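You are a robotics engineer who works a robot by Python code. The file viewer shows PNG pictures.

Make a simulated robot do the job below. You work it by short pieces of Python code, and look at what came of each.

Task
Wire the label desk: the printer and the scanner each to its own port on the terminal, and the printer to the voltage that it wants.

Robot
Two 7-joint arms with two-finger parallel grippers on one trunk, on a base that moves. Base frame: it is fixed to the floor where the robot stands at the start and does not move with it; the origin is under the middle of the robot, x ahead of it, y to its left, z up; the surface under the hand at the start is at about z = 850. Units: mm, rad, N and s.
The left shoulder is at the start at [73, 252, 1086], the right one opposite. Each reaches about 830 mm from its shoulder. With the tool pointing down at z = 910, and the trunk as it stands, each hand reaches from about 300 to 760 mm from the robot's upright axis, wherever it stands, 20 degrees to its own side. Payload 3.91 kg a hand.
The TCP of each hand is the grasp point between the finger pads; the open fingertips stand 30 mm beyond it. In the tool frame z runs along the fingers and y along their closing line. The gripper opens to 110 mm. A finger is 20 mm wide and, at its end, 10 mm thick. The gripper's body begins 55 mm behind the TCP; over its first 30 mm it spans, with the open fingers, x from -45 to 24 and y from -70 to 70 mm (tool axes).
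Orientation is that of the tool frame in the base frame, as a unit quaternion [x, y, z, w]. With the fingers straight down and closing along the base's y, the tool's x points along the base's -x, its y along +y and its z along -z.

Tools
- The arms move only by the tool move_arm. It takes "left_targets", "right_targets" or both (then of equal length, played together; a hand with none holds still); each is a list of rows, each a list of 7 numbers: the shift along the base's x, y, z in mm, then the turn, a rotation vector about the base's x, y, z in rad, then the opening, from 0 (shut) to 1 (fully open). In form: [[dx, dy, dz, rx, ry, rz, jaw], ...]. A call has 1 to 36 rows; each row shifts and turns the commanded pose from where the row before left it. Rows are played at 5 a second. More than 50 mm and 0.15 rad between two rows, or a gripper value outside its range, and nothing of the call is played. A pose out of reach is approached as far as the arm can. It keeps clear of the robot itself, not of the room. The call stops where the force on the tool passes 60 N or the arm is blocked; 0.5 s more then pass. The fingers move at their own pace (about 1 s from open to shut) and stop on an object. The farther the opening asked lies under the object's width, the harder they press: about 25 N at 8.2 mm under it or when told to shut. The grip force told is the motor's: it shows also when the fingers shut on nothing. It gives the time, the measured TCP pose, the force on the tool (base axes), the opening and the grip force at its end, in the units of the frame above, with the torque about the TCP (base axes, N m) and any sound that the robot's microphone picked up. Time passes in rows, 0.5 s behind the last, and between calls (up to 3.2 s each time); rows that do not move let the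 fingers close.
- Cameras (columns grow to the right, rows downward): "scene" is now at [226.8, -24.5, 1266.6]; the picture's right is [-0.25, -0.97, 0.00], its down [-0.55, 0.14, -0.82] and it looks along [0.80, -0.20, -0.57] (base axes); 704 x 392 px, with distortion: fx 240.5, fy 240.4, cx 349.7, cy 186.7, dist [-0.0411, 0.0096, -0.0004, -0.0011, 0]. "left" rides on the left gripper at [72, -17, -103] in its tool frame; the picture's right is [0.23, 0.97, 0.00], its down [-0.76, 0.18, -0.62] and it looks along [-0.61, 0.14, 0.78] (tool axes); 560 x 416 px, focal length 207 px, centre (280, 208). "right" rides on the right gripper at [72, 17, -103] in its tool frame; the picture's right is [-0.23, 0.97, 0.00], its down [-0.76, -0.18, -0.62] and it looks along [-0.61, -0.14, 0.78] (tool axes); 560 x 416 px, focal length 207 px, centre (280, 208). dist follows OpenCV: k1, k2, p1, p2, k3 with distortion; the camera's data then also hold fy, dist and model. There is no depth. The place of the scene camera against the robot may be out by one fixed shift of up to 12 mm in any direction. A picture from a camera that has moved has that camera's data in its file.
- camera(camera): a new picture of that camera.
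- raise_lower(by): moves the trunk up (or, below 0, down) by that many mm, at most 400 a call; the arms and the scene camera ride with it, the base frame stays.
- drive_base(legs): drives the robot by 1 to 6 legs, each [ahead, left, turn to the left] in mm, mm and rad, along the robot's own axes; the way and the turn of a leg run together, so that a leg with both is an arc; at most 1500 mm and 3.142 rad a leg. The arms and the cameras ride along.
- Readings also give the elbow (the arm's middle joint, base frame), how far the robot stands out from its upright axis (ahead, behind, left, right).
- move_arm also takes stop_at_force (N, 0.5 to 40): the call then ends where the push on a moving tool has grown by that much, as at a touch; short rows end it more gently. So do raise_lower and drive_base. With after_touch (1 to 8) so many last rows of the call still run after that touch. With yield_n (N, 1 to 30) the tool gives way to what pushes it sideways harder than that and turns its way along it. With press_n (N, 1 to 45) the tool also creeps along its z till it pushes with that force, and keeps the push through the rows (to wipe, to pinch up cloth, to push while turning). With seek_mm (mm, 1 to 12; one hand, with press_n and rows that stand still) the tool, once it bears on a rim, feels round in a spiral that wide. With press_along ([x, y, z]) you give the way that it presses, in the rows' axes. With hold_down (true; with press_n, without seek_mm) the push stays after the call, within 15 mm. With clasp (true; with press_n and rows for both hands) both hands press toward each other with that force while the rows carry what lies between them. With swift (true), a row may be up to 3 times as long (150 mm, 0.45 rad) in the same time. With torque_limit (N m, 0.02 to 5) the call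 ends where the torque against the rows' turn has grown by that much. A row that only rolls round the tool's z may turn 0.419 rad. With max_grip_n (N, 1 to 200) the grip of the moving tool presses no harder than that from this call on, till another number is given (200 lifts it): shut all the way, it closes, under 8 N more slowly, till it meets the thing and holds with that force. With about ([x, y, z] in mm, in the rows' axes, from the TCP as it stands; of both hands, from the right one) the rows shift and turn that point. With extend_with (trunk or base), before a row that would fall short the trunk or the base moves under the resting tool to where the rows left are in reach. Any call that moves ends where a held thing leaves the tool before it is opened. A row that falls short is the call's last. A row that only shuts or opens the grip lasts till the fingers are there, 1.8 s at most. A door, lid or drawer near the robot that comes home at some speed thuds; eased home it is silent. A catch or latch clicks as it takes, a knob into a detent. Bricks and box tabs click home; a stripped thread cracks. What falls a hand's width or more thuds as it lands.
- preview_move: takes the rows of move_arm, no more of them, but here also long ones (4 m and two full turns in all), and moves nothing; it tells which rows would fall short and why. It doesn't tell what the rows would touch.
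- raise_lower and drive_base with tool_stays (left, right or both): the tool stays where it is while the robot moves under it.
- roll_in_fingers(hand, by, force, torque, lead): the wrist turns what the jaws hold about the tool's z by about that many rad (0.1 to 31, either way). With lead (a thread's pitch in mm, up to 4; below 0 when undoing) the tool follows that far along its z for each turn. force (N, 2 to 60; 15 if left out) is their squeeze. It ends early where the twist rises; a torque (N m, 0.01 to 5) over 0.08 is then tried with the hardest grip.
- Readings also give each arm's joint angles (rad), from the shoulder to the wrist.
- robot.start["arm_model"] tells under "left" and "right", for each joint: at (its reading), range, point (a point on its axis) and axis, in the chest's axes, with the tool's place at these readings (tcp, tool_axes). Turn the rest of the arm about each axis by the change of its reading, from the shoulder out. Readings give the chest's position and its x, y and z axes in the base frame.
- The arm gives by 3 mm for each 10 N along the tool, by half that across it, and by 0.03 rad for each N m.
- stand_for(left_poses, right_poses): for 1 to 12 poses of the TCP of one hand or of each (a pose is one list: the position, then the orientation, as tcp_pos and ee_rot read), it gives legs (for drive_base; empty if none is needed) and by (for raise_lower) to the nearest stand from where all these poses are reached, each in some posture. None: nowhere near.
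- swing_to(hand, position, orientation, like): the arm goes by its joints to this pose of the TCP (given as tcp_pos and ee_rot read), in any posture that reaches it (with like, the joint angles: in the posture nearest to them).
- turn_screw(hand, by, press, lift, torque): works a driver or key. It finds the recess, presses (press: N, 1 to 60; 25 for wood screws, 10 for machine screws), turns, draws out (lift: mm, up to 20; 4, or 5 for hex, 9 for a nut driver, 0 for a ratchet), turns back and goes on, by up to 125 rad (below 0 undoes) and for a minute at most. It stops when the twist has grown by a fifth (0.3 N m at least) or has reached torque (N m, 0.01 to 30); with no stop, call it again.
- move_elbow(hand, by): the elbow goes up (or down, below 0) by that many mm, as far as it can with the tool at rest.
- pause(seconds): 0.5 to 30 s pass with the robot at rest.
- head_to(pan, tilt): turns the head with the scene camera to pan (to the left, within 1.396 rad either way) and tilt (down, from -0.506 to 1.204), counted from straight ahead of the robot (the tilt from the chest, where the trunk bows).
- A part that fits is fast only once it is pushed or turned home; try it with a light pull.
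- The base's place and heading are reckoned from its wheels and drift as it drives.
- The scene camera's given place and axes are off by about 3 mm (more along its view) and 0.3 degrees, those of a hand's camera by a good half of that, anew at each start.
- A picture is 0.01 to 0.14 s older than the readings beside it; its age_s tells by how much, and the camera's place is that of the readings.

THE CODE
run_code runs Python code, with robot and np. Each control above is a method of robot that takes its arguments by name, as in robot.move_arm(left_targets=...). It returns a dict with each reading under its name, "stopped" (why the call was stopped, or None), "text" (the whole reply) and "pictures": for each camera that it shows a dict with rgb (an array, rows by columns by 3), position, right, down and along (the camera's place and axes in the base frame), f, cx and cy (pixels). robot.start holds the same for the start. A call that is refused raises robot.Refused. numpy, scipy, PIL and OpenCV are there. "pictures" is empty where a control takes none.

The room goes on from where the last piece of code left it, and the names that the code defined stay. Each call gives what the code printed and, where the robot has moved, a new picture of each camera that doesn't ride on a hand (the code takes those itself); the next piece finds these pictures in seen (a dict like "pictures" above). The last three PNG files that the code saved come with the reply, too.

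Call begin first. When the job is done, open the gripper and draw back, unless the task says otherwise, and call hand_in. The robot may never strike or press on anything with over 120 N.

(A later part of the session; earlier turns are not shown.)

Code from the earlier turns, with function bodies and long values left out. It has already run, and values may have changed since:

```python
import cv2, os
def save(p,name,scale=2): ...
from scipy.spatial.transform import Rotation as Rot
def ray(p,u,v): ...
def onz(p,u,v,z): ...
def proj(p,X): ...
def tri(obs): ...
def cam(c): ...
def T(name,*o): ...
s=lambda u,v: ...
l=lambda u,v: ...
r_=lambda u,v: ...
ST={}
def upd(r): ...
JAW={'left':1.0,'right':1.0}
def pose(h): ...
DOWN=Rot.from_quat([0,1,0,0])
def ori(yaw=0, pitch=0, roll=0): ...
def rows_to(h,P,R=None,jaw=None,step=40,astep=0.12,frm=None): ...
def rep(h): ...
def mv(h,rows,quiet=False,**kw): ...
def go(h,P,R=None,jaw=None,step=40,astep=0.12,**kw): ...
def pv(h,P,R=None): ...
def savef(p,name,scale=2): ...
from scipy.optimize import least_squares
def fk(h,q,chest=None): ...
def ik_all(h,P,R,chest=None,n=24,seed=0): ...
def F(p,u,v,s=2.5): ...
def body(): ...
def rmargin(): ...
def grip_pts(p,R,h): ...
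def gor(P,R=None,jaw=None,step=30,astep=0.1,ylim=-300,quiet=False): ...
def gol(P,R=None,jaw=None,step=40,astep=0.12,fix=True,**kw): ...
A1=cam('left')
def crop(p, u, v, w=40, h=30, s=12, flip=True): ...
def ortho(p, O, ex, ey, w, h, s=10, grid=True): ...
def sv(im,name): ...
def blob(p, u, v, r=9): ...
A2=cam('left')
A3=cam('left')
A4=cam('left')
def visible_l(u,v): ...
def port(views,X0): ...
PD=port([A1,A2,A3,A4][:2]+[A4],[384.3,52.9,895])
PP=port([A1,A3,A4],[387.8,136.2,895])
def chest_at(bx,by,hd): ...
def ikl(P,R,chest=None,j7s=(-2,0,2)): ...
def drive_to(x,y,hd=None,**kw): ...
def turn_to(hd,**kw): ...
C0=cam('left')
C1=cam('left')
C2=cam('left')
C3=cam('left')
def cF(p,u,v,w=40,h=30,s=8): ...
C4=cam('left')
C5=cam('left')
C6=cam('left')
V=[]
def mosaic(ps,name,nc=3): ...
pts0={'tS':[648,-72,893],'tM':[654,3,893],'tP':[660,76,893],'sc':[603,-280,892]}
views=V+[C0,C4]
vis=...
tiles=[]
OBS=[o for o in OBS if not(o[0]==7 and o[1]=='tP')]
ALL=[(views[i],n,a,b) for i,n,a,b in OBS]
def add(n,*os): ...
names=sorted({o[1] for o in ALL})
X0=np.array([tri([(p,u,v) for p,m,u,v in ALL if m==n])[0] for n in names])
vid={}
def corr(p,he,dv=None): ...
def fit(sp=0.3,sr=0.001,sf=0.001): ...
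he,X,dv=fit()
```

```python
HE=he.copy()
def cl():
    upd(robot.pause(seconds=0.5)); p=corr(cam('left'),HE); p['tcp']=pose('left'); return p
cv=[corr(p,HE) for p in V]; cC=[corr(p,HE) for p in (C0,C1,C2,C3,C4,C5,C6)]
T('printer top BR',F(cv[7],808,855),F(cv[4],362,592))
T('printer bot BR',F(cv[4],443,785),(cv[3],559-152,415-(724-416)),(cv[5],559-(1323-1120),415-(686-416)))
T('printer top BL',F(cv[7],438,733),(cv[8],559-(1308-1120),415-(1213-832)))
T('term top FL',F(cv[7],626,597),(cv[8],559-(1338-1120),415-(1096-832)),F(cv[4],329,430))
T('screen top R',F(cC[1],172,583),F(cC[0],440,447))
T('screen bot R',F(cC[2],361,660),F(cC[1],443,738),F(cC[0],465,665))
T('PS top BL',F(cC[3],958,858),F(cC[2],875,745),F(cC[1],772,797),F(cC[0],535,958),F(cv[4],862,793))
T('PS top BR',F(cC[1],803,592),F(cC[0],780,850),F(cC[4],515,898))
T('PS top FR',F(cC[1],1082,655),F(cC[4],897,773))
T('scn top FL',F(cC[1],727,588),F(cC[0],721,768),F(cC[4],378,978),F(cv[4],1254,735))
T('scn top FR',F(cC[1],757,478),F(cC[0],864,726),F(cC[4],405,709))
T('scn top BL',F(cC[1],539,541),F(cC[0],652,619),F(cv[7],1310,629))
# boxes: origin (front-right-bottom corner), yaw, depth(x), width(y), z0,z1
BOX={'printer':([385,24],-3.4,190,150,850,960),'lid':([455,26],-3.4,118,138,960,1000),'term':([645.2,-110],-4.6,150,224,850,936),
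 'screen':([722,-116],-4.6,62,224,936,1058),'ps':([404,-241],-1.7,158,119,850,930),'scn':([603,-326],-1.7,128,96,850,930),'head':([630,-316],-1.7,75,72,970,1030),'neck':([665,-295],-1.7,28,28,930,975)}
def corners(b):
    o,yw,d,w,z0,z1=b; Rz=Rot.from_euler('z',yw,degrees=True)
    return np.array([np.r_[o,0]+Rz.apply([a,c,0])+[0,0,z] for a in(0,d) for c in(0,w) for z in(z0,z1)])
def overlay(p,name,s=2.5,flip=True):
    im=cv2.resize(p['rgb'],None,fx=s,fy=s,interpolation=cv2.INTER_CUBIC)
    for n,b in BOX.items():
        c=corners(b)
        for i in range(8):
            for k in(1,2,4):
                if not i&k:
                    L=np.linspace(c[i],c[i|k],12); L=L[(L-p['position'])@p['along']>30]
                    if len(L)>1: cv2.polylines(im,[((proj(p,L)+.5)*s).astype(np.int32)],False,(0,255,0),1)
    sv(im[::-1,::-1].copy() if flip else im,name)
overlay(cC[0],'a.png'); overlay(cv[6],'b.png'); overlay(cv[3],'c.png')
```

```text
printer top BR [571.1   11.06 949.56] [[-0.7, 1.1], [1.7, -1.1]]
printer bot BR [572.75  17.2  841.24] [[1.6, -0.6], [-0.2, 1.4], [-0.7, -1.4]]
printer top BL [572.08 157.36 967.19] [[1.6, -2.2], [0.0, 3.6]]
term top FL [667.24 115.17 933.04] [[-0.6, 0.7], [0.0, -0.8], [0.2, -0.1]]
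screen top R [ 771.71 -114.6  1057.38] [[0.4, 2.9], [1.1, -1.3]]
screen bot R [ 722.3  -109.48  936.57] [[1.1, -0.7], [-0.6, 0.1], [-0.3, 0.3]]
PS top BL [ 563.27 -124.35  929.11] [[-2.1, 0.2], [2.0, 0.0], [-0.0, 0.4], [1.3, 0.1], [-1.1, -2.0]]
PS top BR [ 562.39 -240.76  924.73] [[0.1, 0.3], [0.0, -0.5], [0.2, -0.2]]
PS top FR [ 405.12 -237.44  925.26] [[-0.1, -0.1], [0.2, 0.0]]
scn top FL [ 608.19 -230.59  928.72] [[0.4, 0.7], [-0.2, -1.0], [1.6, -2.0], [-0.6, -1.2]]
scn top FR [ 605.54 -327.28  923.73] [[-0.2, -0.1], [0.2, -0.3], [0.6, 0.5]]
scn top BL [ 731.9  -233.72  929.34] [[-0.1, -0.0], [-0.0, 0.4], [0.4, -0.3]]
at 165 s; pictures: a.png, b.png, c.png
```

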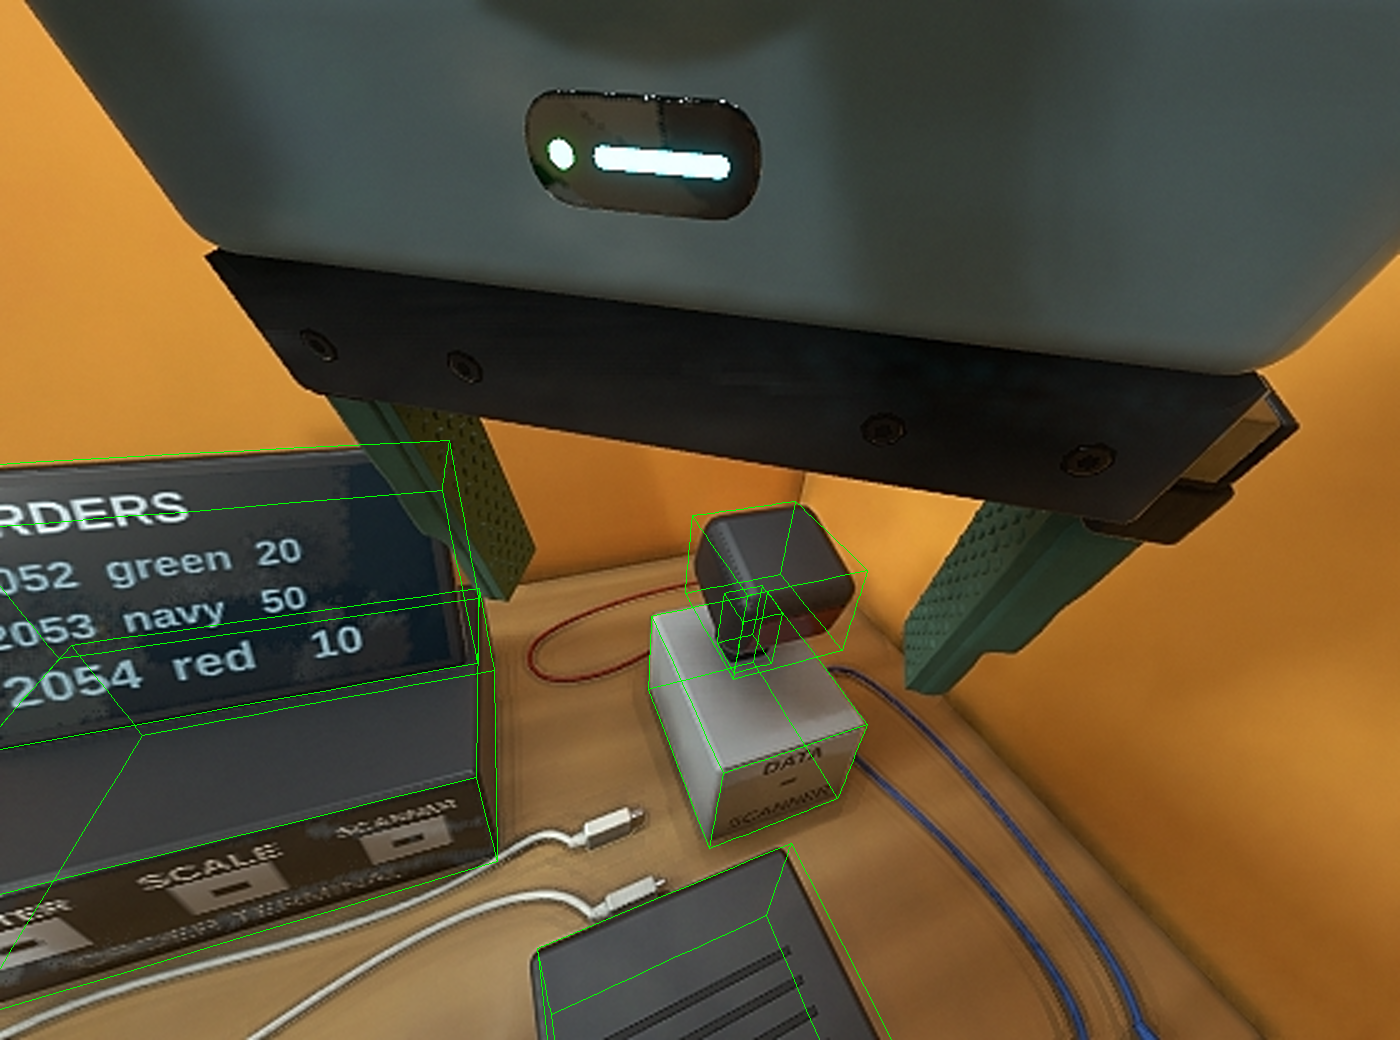

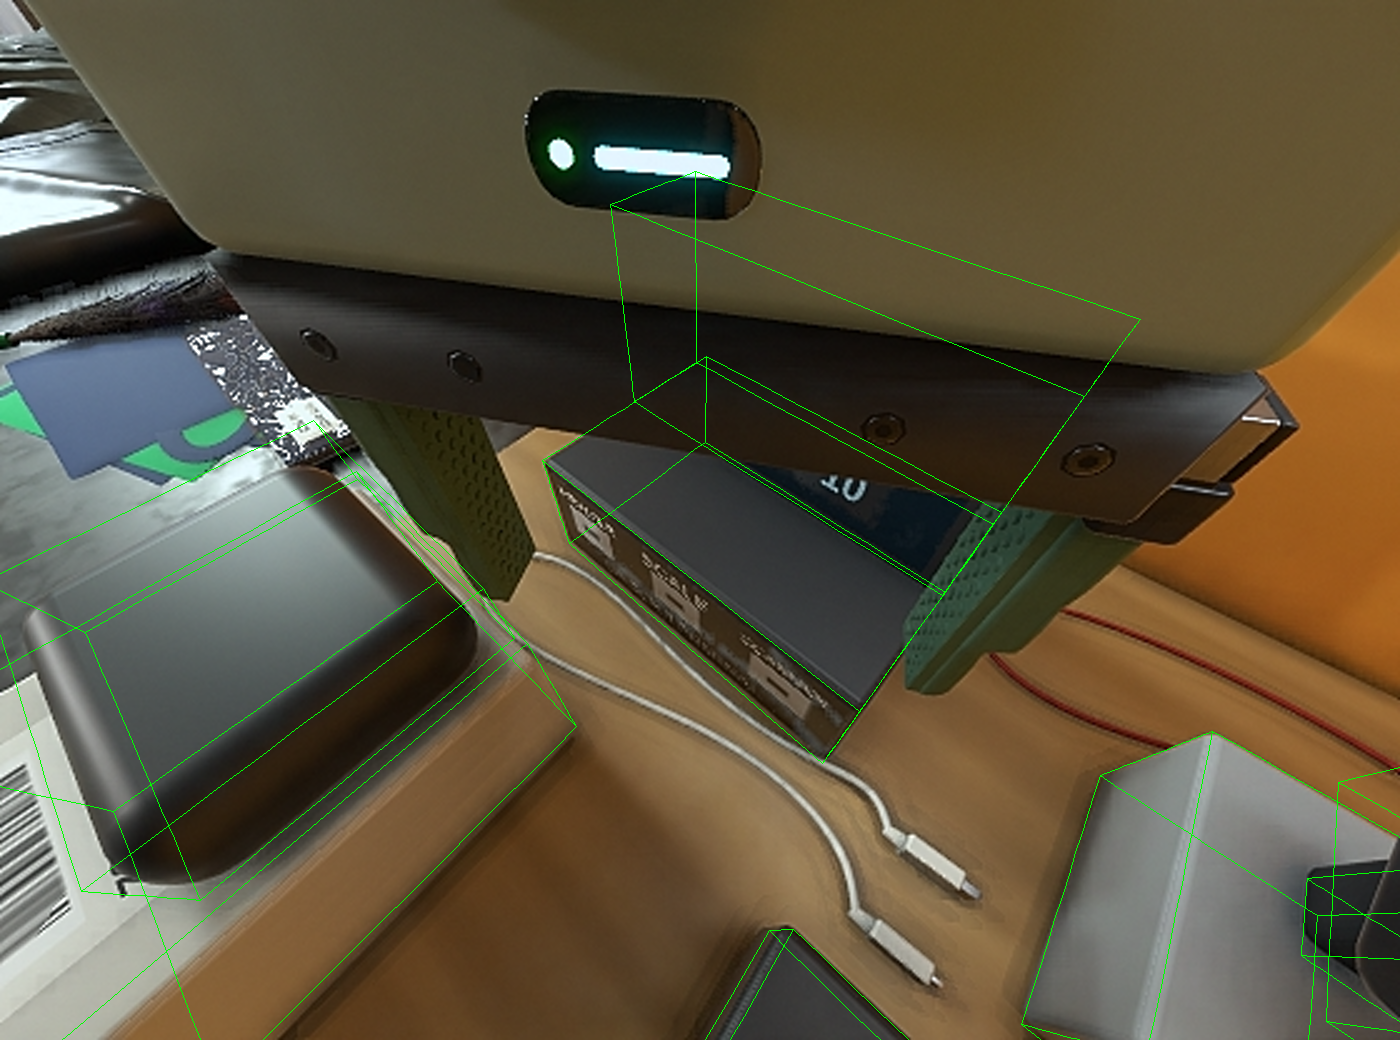

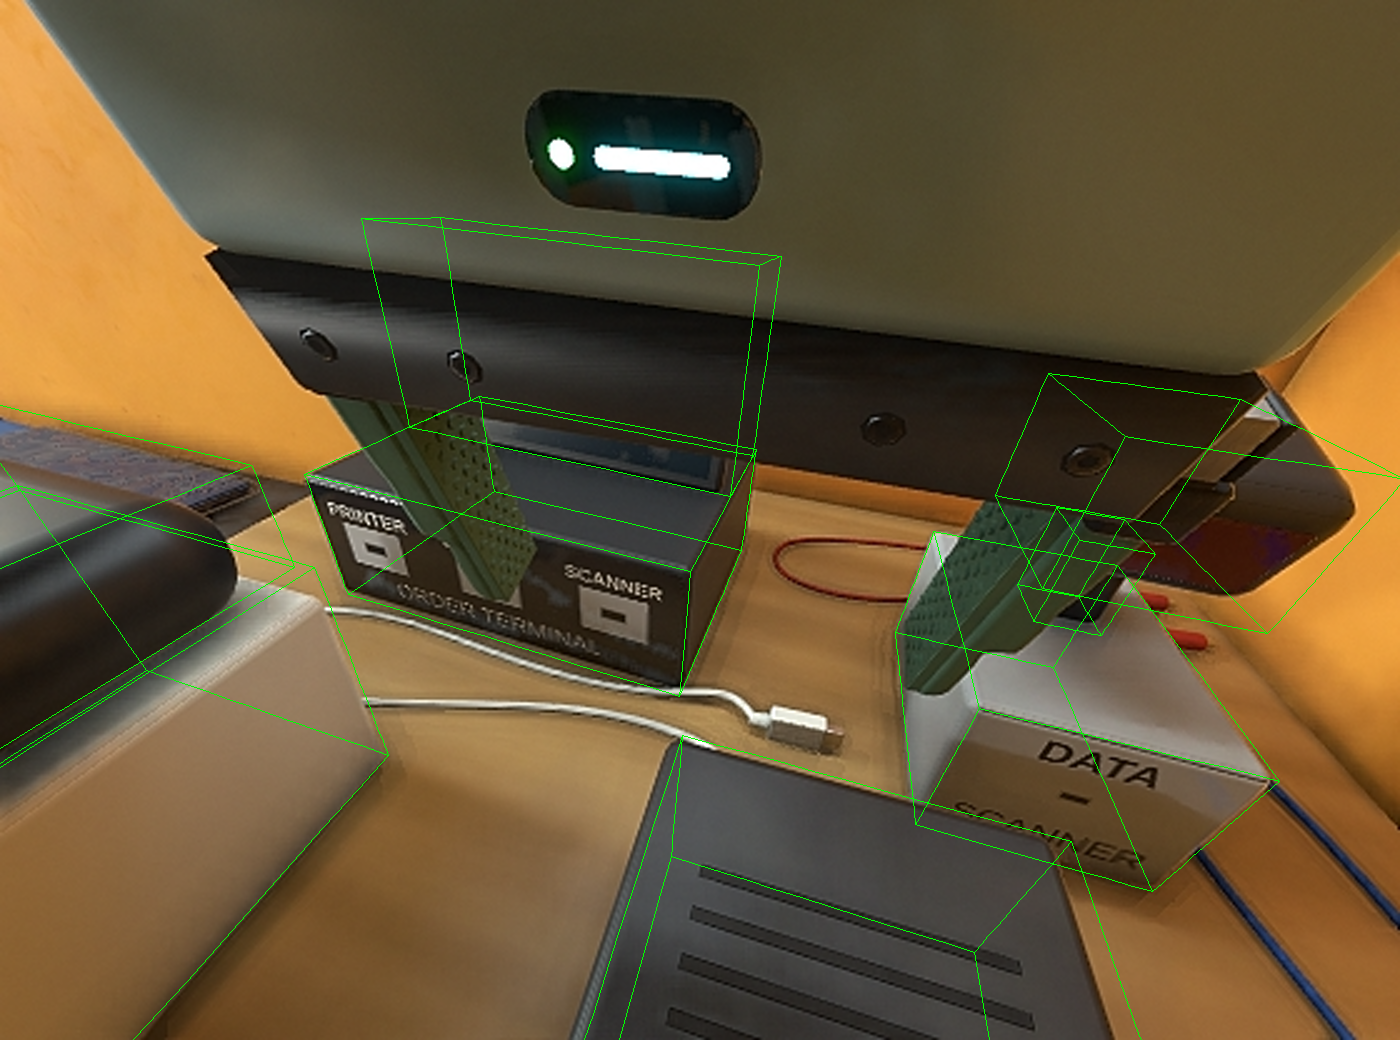

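```python
BOX['printer']=([385,24],-3.4,190,150,850,956); BOX['lid']=([455,26],-3.4,115,138,956,995)
BOX['screen']=([722,-116],-4.6,62,224,936,990); BOX['screen2']=([742,-118],-4.6,42,224,990,1060)
BOX['desk']=([333,-500],-1.7,560,745,815,850.3); BOX['wallR']=([-2000,-493],-0.5*0,4000,30,0,2500); BOX['wallB']=([875,-600],-1.7,50,2000,0,2500)
BOX['shelf']=([635,-480],-1.7,260,710,1385,1430); BOX['table']=([280,275],-1.7,600,1200,700,790); BOX['chair']=([-700,285],0,800,700,0,900)
def gpts(gap):
    P=[]
    for sg in(-1,1):
        for x in(-10,0,10):
            for z,t in((30,10),(20,10),(8,10),(0,16),(-15,18),(-30,21),(-45,25),(-55,25)):
                P+=[[x,sg*gap/2,z],[x,sg*(gap/2+t),z]]
    w=max(63,gap/2+18)
    for x in(-45,-22,0,24):
        for y in np.linspace(-w,w,9):
            for z in(-55,-85,-112): P.append([x,y,z])
    for a in np.arange(0,6.28,0.5):
        for z,r in((-130,45),(-160,50),(-190,65),(-240,50)): P.append([r*np.cos(a),r*np.sin(a),z])
    for x,z in((84,-92),(60,-112),(105,-118),(82,-138)):
        for y in(-37,-17,3): P.append([x,y,z])
    return np.array(P,float)
def clear(P,R,gap,skip=()):
    W=np.array(P)+R.apply(gpts(gap)); out={}
    for n,(o,yw,d,w,z0,z1) in BOX.items():
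        if n in skip: continue
        L=Rot.from_euler('z',-yw,degrees=True).apply(W-np.r_[o,0]); c=np.array([d/2,w/2,(z0+z1)/2]); h=np.array([d/2,w/2,(z1-z0)/2])
        q=np.abs(L-c)-h; out[n]=float((np.linalg.norm(np.maximum(q,0),axis=1)+np.minimum(q.max(1),0)).min())
    return sorted([(round(v,1),k) for k,v in out.items()])[:3]
def path_clear(P,R,jaw,skip=()):
    p0,R0=pose('left'); R=R0 if R is None else R; rv=(R*R0.inv()).as_rotvec(); P=np.array(P,float)
    n=int(max(np.linalg.norm(P-p0)/8,np.linalg.norm(rv)/0.05))+2; g0=ST['left_finger_gap']; g1=g0 if jaw is None else jaw*110
    best=(999,'')
    for t in np.linspace(0,1,n)[1:]:
        for g in {g0,g1}: best=min(best,clear(p0+(P-p0)*t,Rot.from_rotvec(rv*t)*R0,g,skip)[0])
    return best
def G(P,R=None,jaw=None,m=8,skip=(),step=40,astep=0.12,fix=1.0,**kw):
    P=np.array(P,float); c=path_clear(P,R,jaw,skip)
    if c[0]<m: raise RuntimeError(f'clearance {c}')
    r=go('left',P,R,jaw,step,astep,quiet=True,**kw)
    if fix and not r['stopped']:
        for k in range(3):
            p,Rr=pose('left'); e=np.linalg.norm(p-P); ea=0 if R is None else (R*Rr.inv()).magnitude()
            if (e>fix or ea>0.012) and e<12: r=go('left',P,R,quiet=True,**kw)
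            else: break
    p,Rr=pose('left'); E=(Rr*DOWN.inv()).as_euler('yxz',degrees=True)
    print('at',p,'yaw,pitch,roll',np.round([E[2],-E[0],E[1]],1),'F',ST['left_wrist_force'],'gap',ST['left_finger_gap'],'gf',ST['left_gripper_force'],'clr',c,'elb',ST['left_elbow'],'j7',ST['left_joint angles'][6],'STOP '+r['stopped'] if r['stopped'] else '')
    return r
print(clear([541,-300.8,960],ori(10,10),110),clear([640,-172,892],ori(-90,0),40),clear([633,79,921],ori(-4.6,0),17))
sv(np.vstack([np.hstack([ortho(cC[3],[615,-170,867],[0,-1,0],[-1,0,0],40,35,9),ortho(cv[6],[615,-170,867],[0,-1,0],[-1,0,0],40,35,9)]),np.hstack([ortho(cv[4],[629,-170,860],[0,-1,0],[0,0,-1],40,20,9),ortho(cC[6],[425,-350,860],[-1,0,0],[0,0,-1],40,20,9)])]),'a.png')
```

```text
[(-1.3, 'ps'), (46.0, 'scn'), (50.6, 'head')] [(11.7, 'desk'), (20.9, 'ps'), (21.5, 'scn')] [(17.3, 'term'), (18.0, 'lid'), (35.2, 'printer')]
at 165 s; pictures: a.png
```

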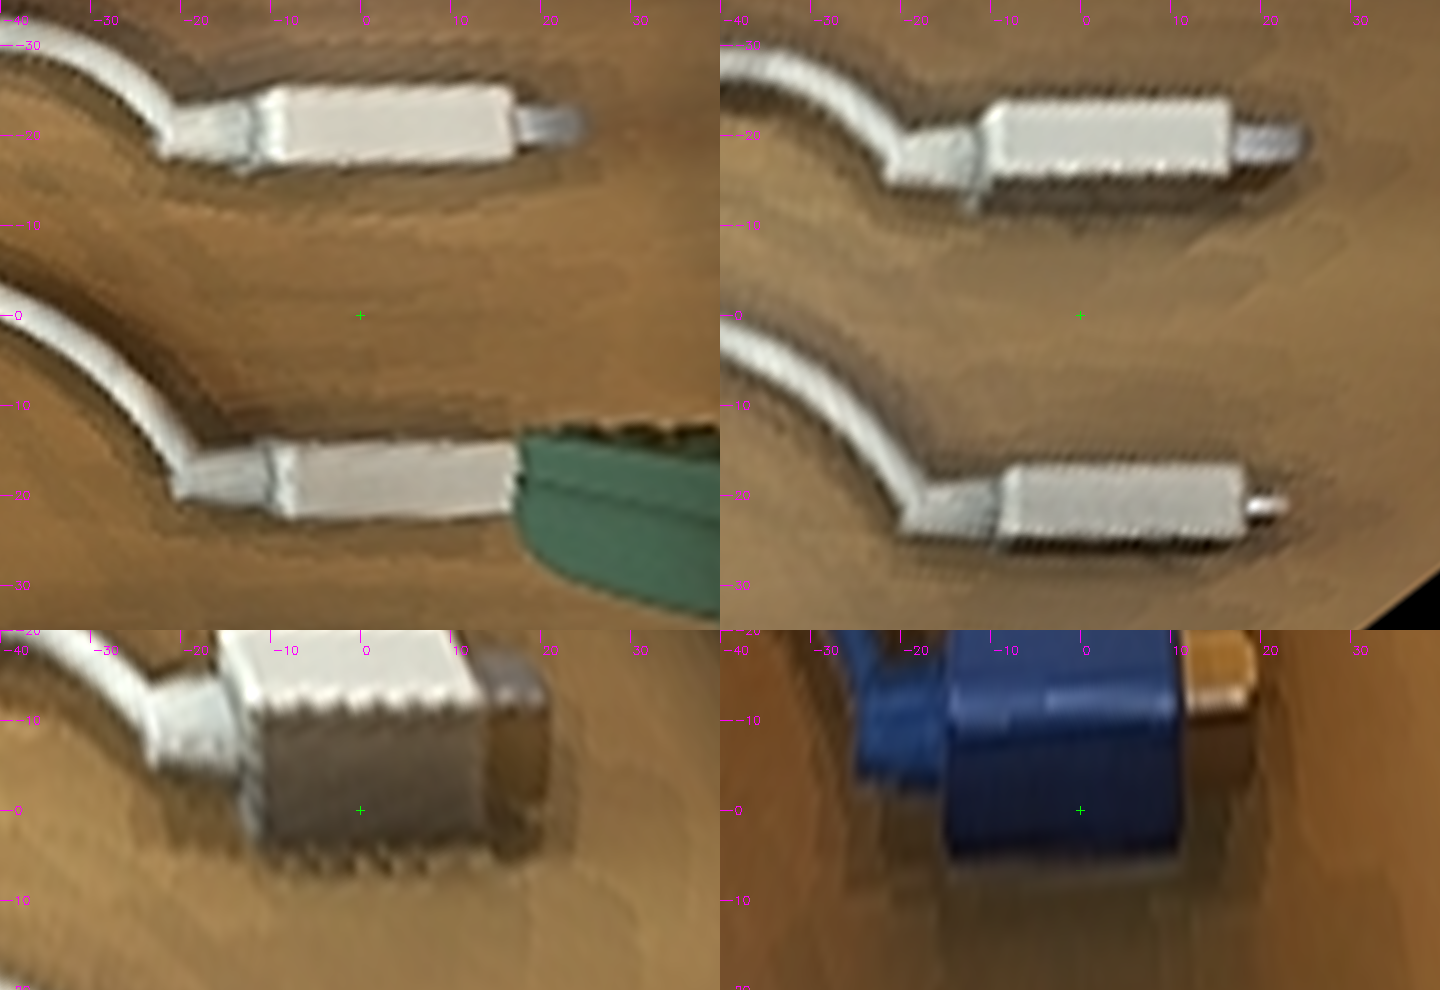

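```python
G([610,-120,1070],ori(-90,0),jaw=0.37,fix=0)
G([645,-173,960],ori(-90,0))
G([646,-173,912],ori(-90,0),step=20)
p=cl(); savef(p,'a.png',2.5)
sv(ortho(p,[635.5,-173.5,866.5],[0,-1,0],[-1,0,0],45,50,9),'b.png')
```

```text
at [ 611.3 -118.2 1070. ] yaw,pitch,roll [-90.2  -0.    0. ] F [0.9, 0.3, 0.8] gap 40.4 gf 0.0 clr (44.0, 'lid') elb [594.7, 182.4, 1197.4] j7 0.042 
at [ 643.8 -174.6  960.1] yaw,pitch,roll [-89.8   0.2   0.2] F [0.1, 0.0, 0.2] gap 40.4 gf 0.1 clr (26.2, 'head') elb [583.7, 127.1, 1154.4] j7 -0.098 
at [ 645.7 -174.3  913.1] yaw,pitch,roll [-90.1  -0.2  -0.2] F [0.0, 0.5, -0.7] gap 40.4 gf 0.0 clr (25.0, 'head') elb [579.8, 126.1, 1137.6] j7 -0.133
at 174 s; pictures: scene, a.png, b.png
```

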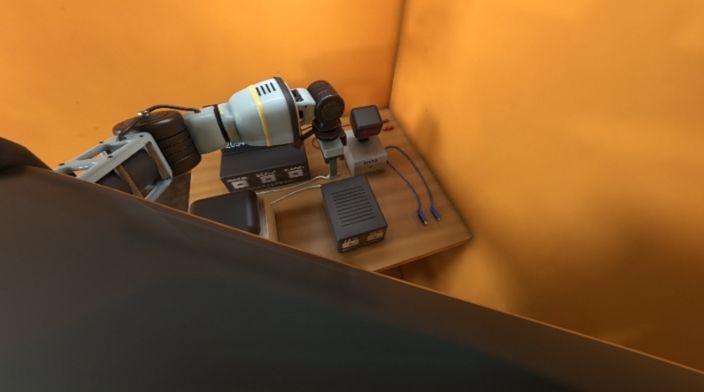

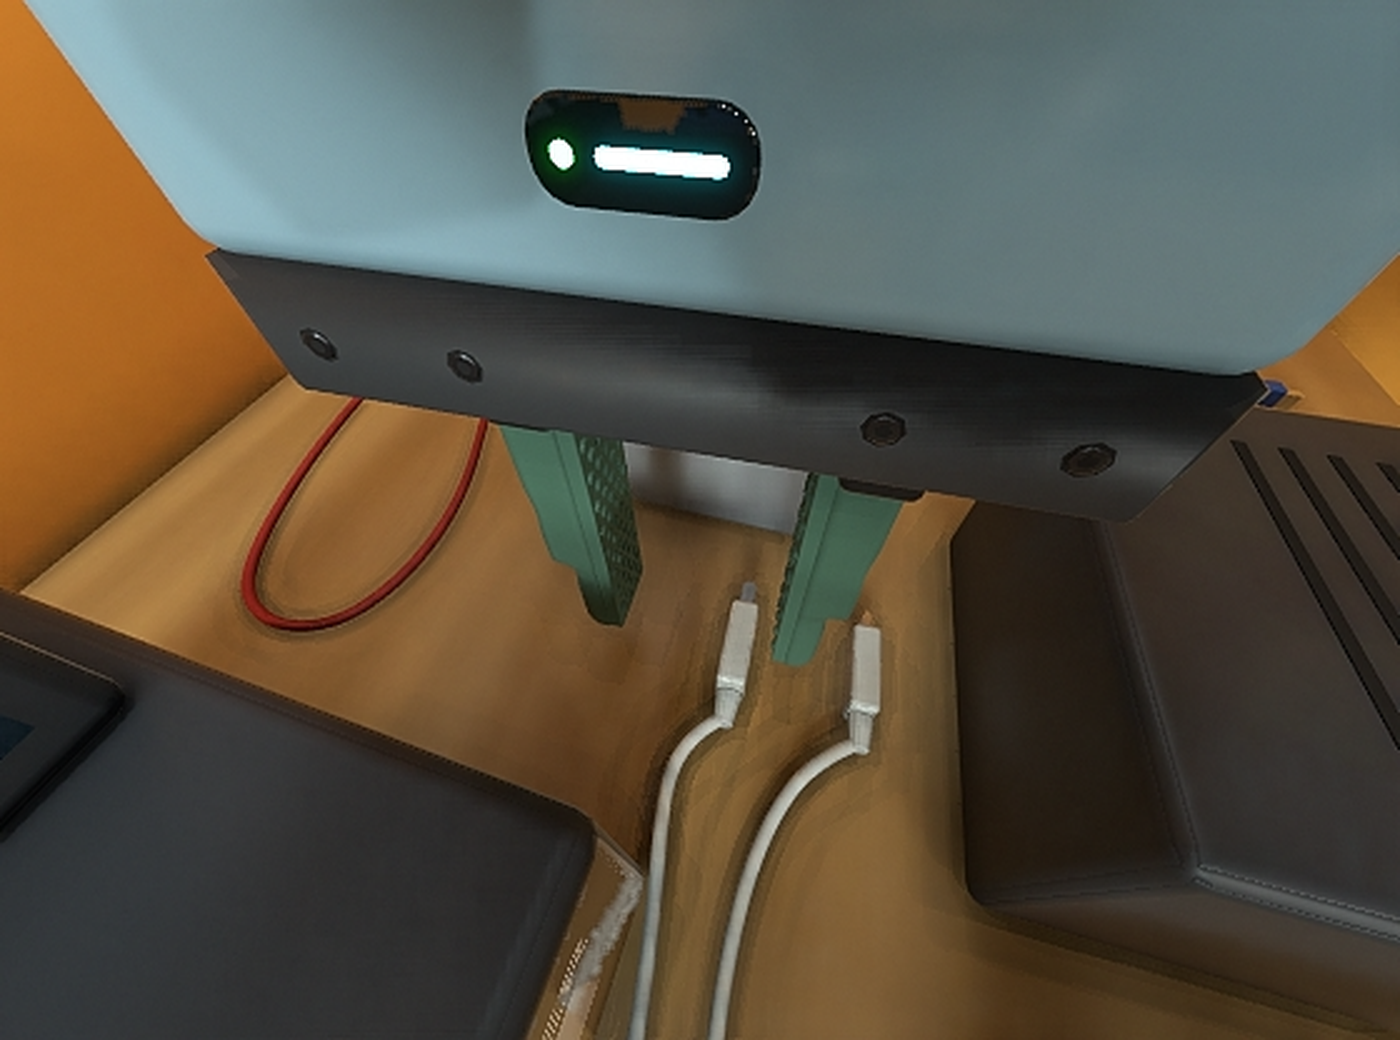

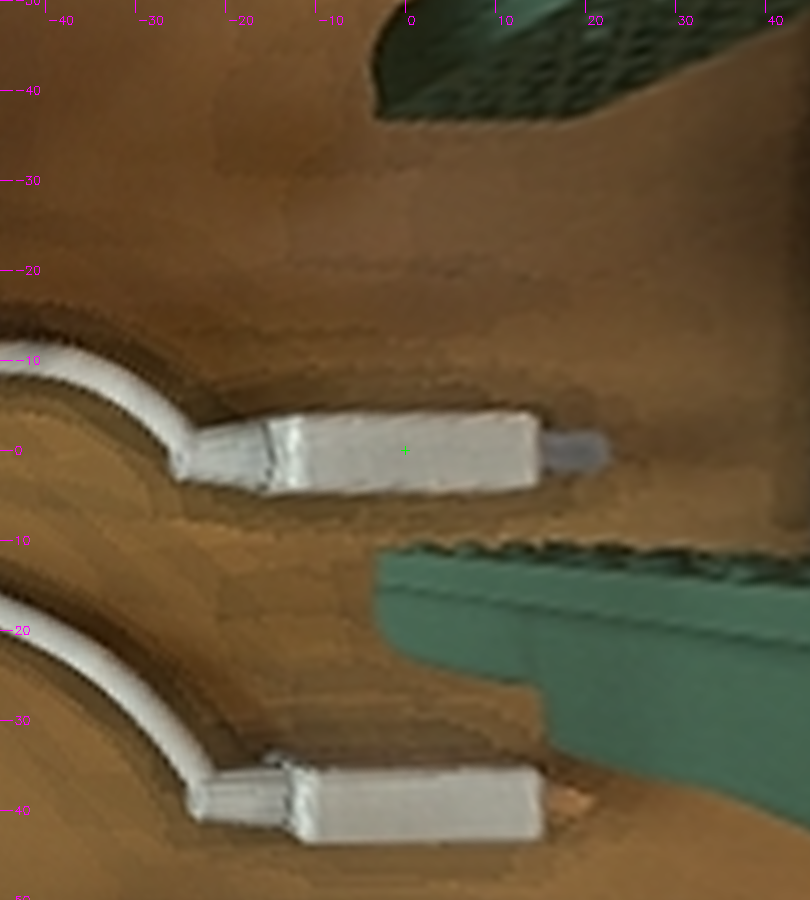

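```python
G([645.5,-174.5,892],ori(-90,0),step=10,stop_at_force=6)
j=JAW['left']
mv('left',[[2.5,0,0,0,0,0,j]]*2+[[2,0,0.7,0,0,0,j]]*3+[[2.5,0,0,0,0,0,j]]*3)
p=cl(); savef(p,'a.png',2.5)
sv(ortho(p,[635.5,-173.5,858.5],[0,-1,0],[-1,0,0],45,50,9),'b.png')
```

```text
at [ 645.4 -174.   892.3] yaw,pitch,roll [-89.9   0.2  -0.3] F [-0.2, -0.2, -0.3] gap 40.4 gf 0.0 clr (11.7, 'desk') elb [573.9, 122.7, 1128.3] j7 -0.147 
left p [ 663.4 -172.5  892.4] z [-0.008, -0.003, -1.0] y [1.0, -0.0, -0.008] F [0.0, 0.2, 1.1] T [-0.03, 0.0, -0.03] gap 40.8 gf 0.2 stop None
at 178 s; pictures: scene, a.png, b.png
```

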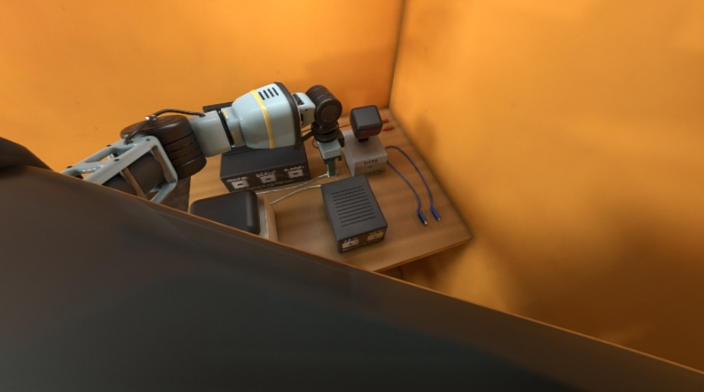

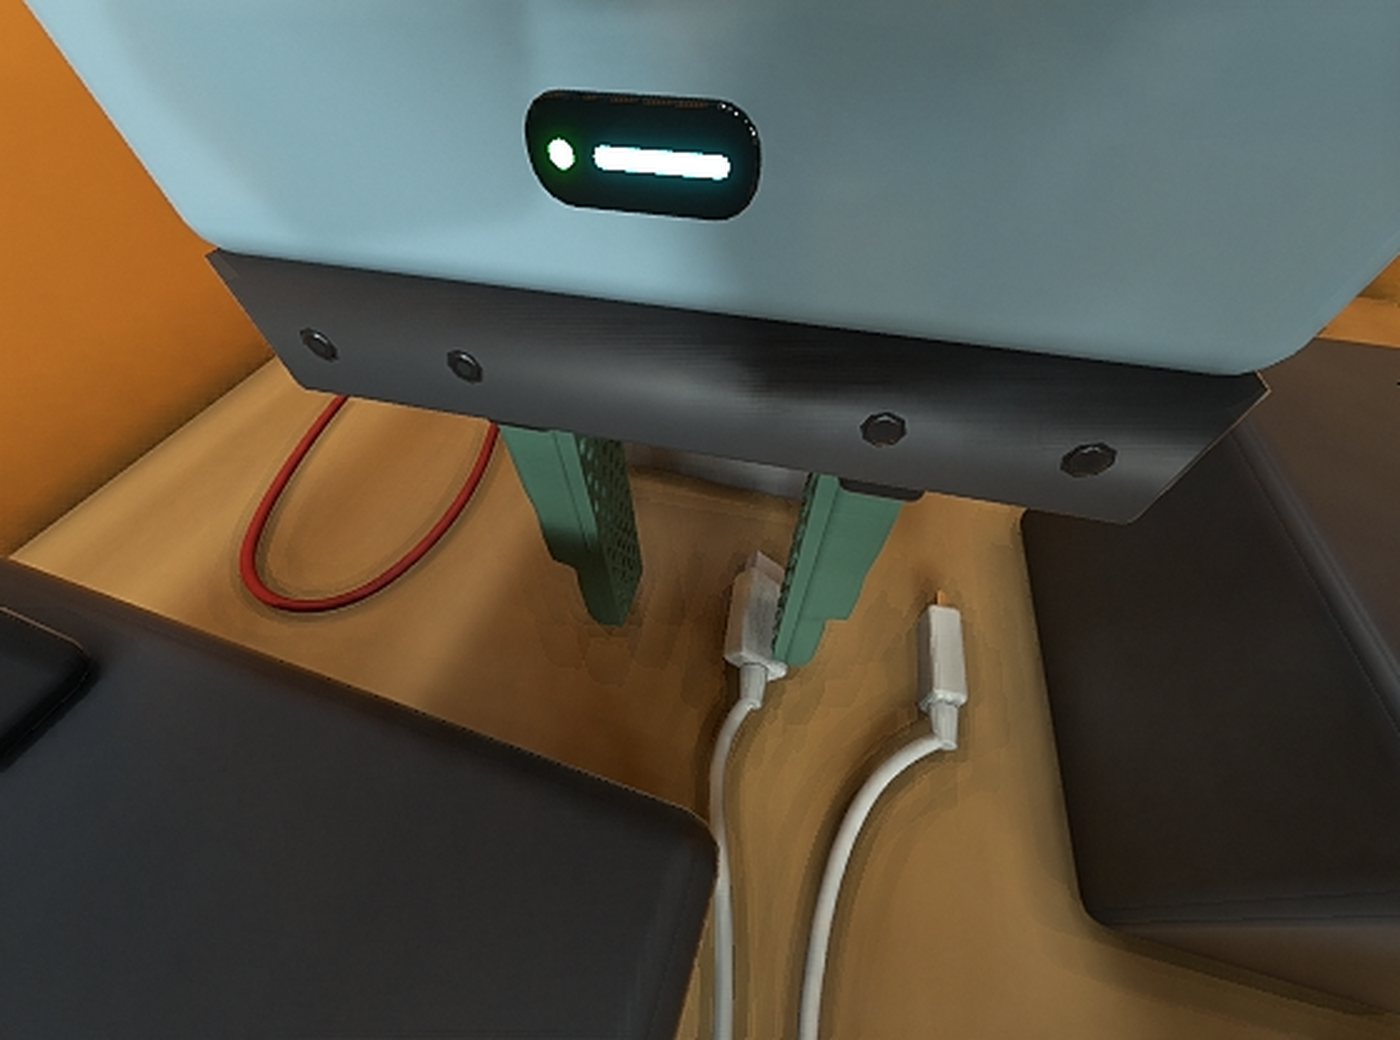

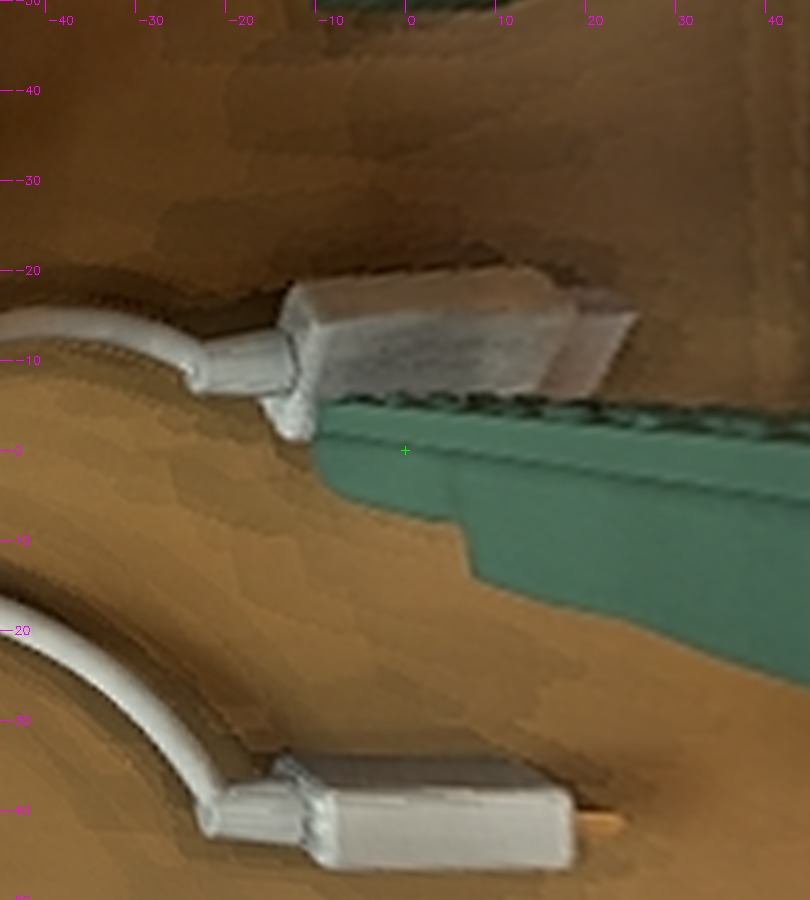

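```python
mv('left',[[2.5,0,-0.7,0,0,0,j]]*3,stop_at_force=4)
p1=cl()
mv('left',[[0,0,4,0,0,0,j]]*4)
p2=cl(); upd(robot.pause(seconds=2)); p3=cl()
sv(np.hstack([ortho(p,[645,-173.5,858.5],[0,-1,0],[-1,0,0],35,30,7) for p in (p1,p2,p3)]),'b.png'); savef(p3,'a.png',2.5)
```

```text
left p [ 670.4 -172.3  891.5] z [-0.008, -0.003, -1.0] y [1.0, -0.0, -0.008] F [-0.5, -0.4, 0.8] T [0.0, -0.03, 0.02] gap 40.0 gf 0.1 stop None
left p [ 671.4 -171.8  908. ] z [-0.007, -0.004, -1.0] y [1.0, -0.0, -0.007] F [-1.1, 0.1, 0.6] T [0.01, 0.01, -0.04] gap 40.0 gf 0.0 stop None
at 184 s; pictures: scene, b.png, a.png
```

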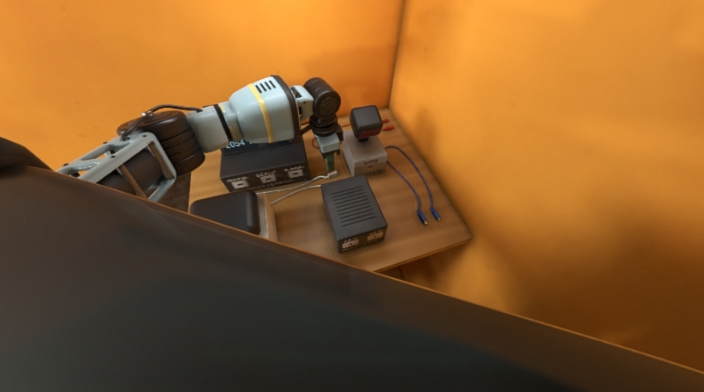

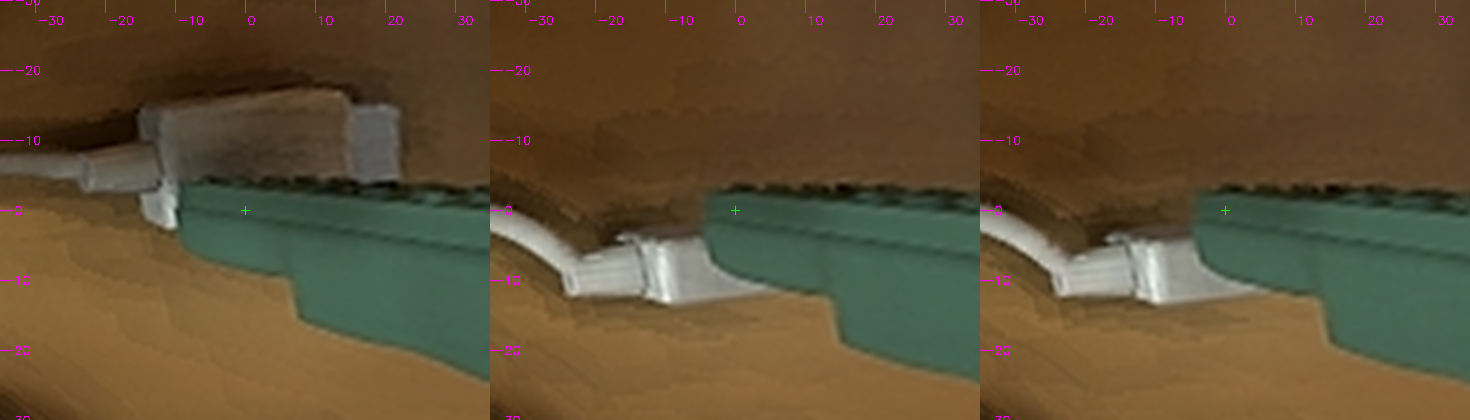

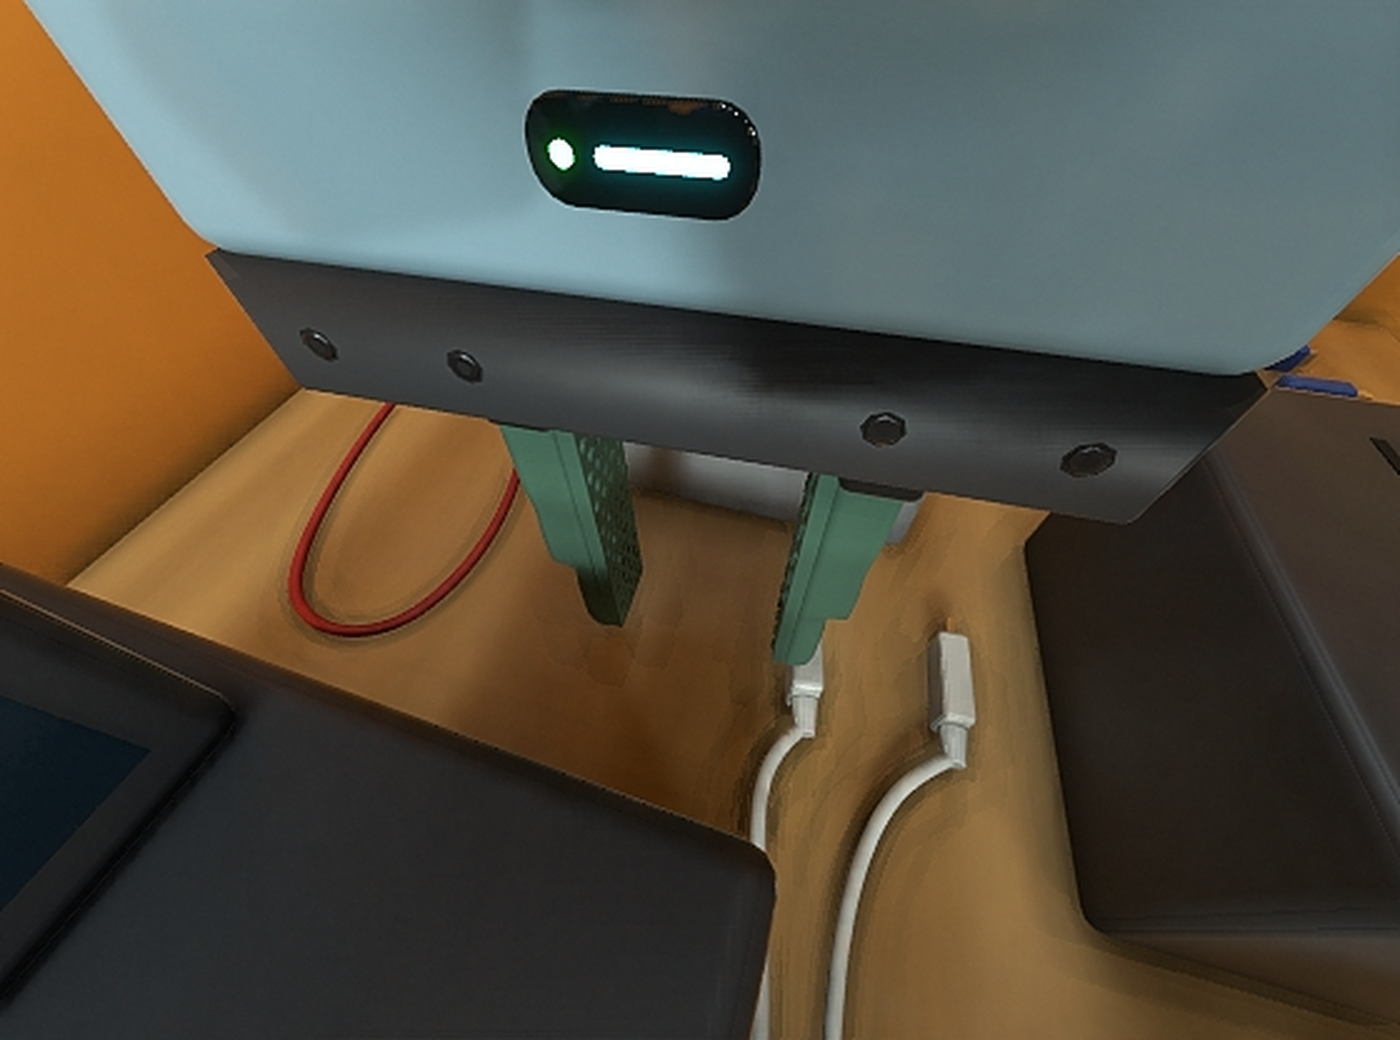

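```python
G([660,-174,915],ori(-90,0),jaw=0.0,fix=0)
mv('left',[[0,0,0,0,0,0,0.0]]*3)
p=cl()
G([658,-174.5,891.5],ori(-90,0),step=10,stop_at_force=6)
p0=cl()
j=0.0
mv('left',[[-2.5,0,0,0,0,0,j]]*2+[[-2,0,0.5,0,0,0,j]]*3+[[-2.5,0,0,0,0,0,j]]*2+[[-2.5,0,-1,0,0,0,j]]*4,stop_at_force=4)
p1=cl()
mv('left',[[0,0,2,0,0,0,j]]*4+[[3,0,8,0,0,0,j]]*4)
p2=cl()
sv(np.hstack([ortho(p,[630,-173.5,858.5],[0,-1,0],[-1,0,0],35,40,7) for p in (p0,p1,p2)]),'b.png'); savef(p2,'a.png',2.5)
```

```text
at [ 660.3 -175.1  913.8] yaw,pitch,roll [-90.   -0.2   0.3] F [0.1, -0.4, -0.4] gap 0.0 gf 18.2 clr (25.3, 'head') elb [575.6, 122.9, 1134.3] j7 -0.173 
left p [ 660.1 -175.4  913.9] z [0.006, 0.003, -1.0] y [1.0, -0.0, 0.006] F [-0.6, 0.0, 0.2] T [-0.01, 0.01, 0.02] gap 0.0 gf 17.9 stop None
at [ 658.3 -175.2  891.9] yaw,pitch,roll [-90.   -0.2   0.3] F [-0.2, 0.2, -0.4] gap 0.0 gf 17.8 clr (11.2, 'desk') elb [573.2, 118.6, 1126.8] j7 -0.183 
left p [ 631.9 -174.2  889.6] z [-0.001, -0.001, -1.0] y [1.0, -0.0, -0.001] F [-0.1, 0.3, -0.5] T [0.01, -0.05, -0.01] gap 0.0 gf 17.9 stop None
left p [ 643.4 -173.8  929. ] z [-0.001, -0.001, -1.0] y [1.0, 0.001, -0.001] F [-0.1, 0.3, -0.5] T [0.0, 0.0, 0.01] gap 0.0 gf 18.0 stop None
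at 193 s; pictures: scene, b.png, a.png
```

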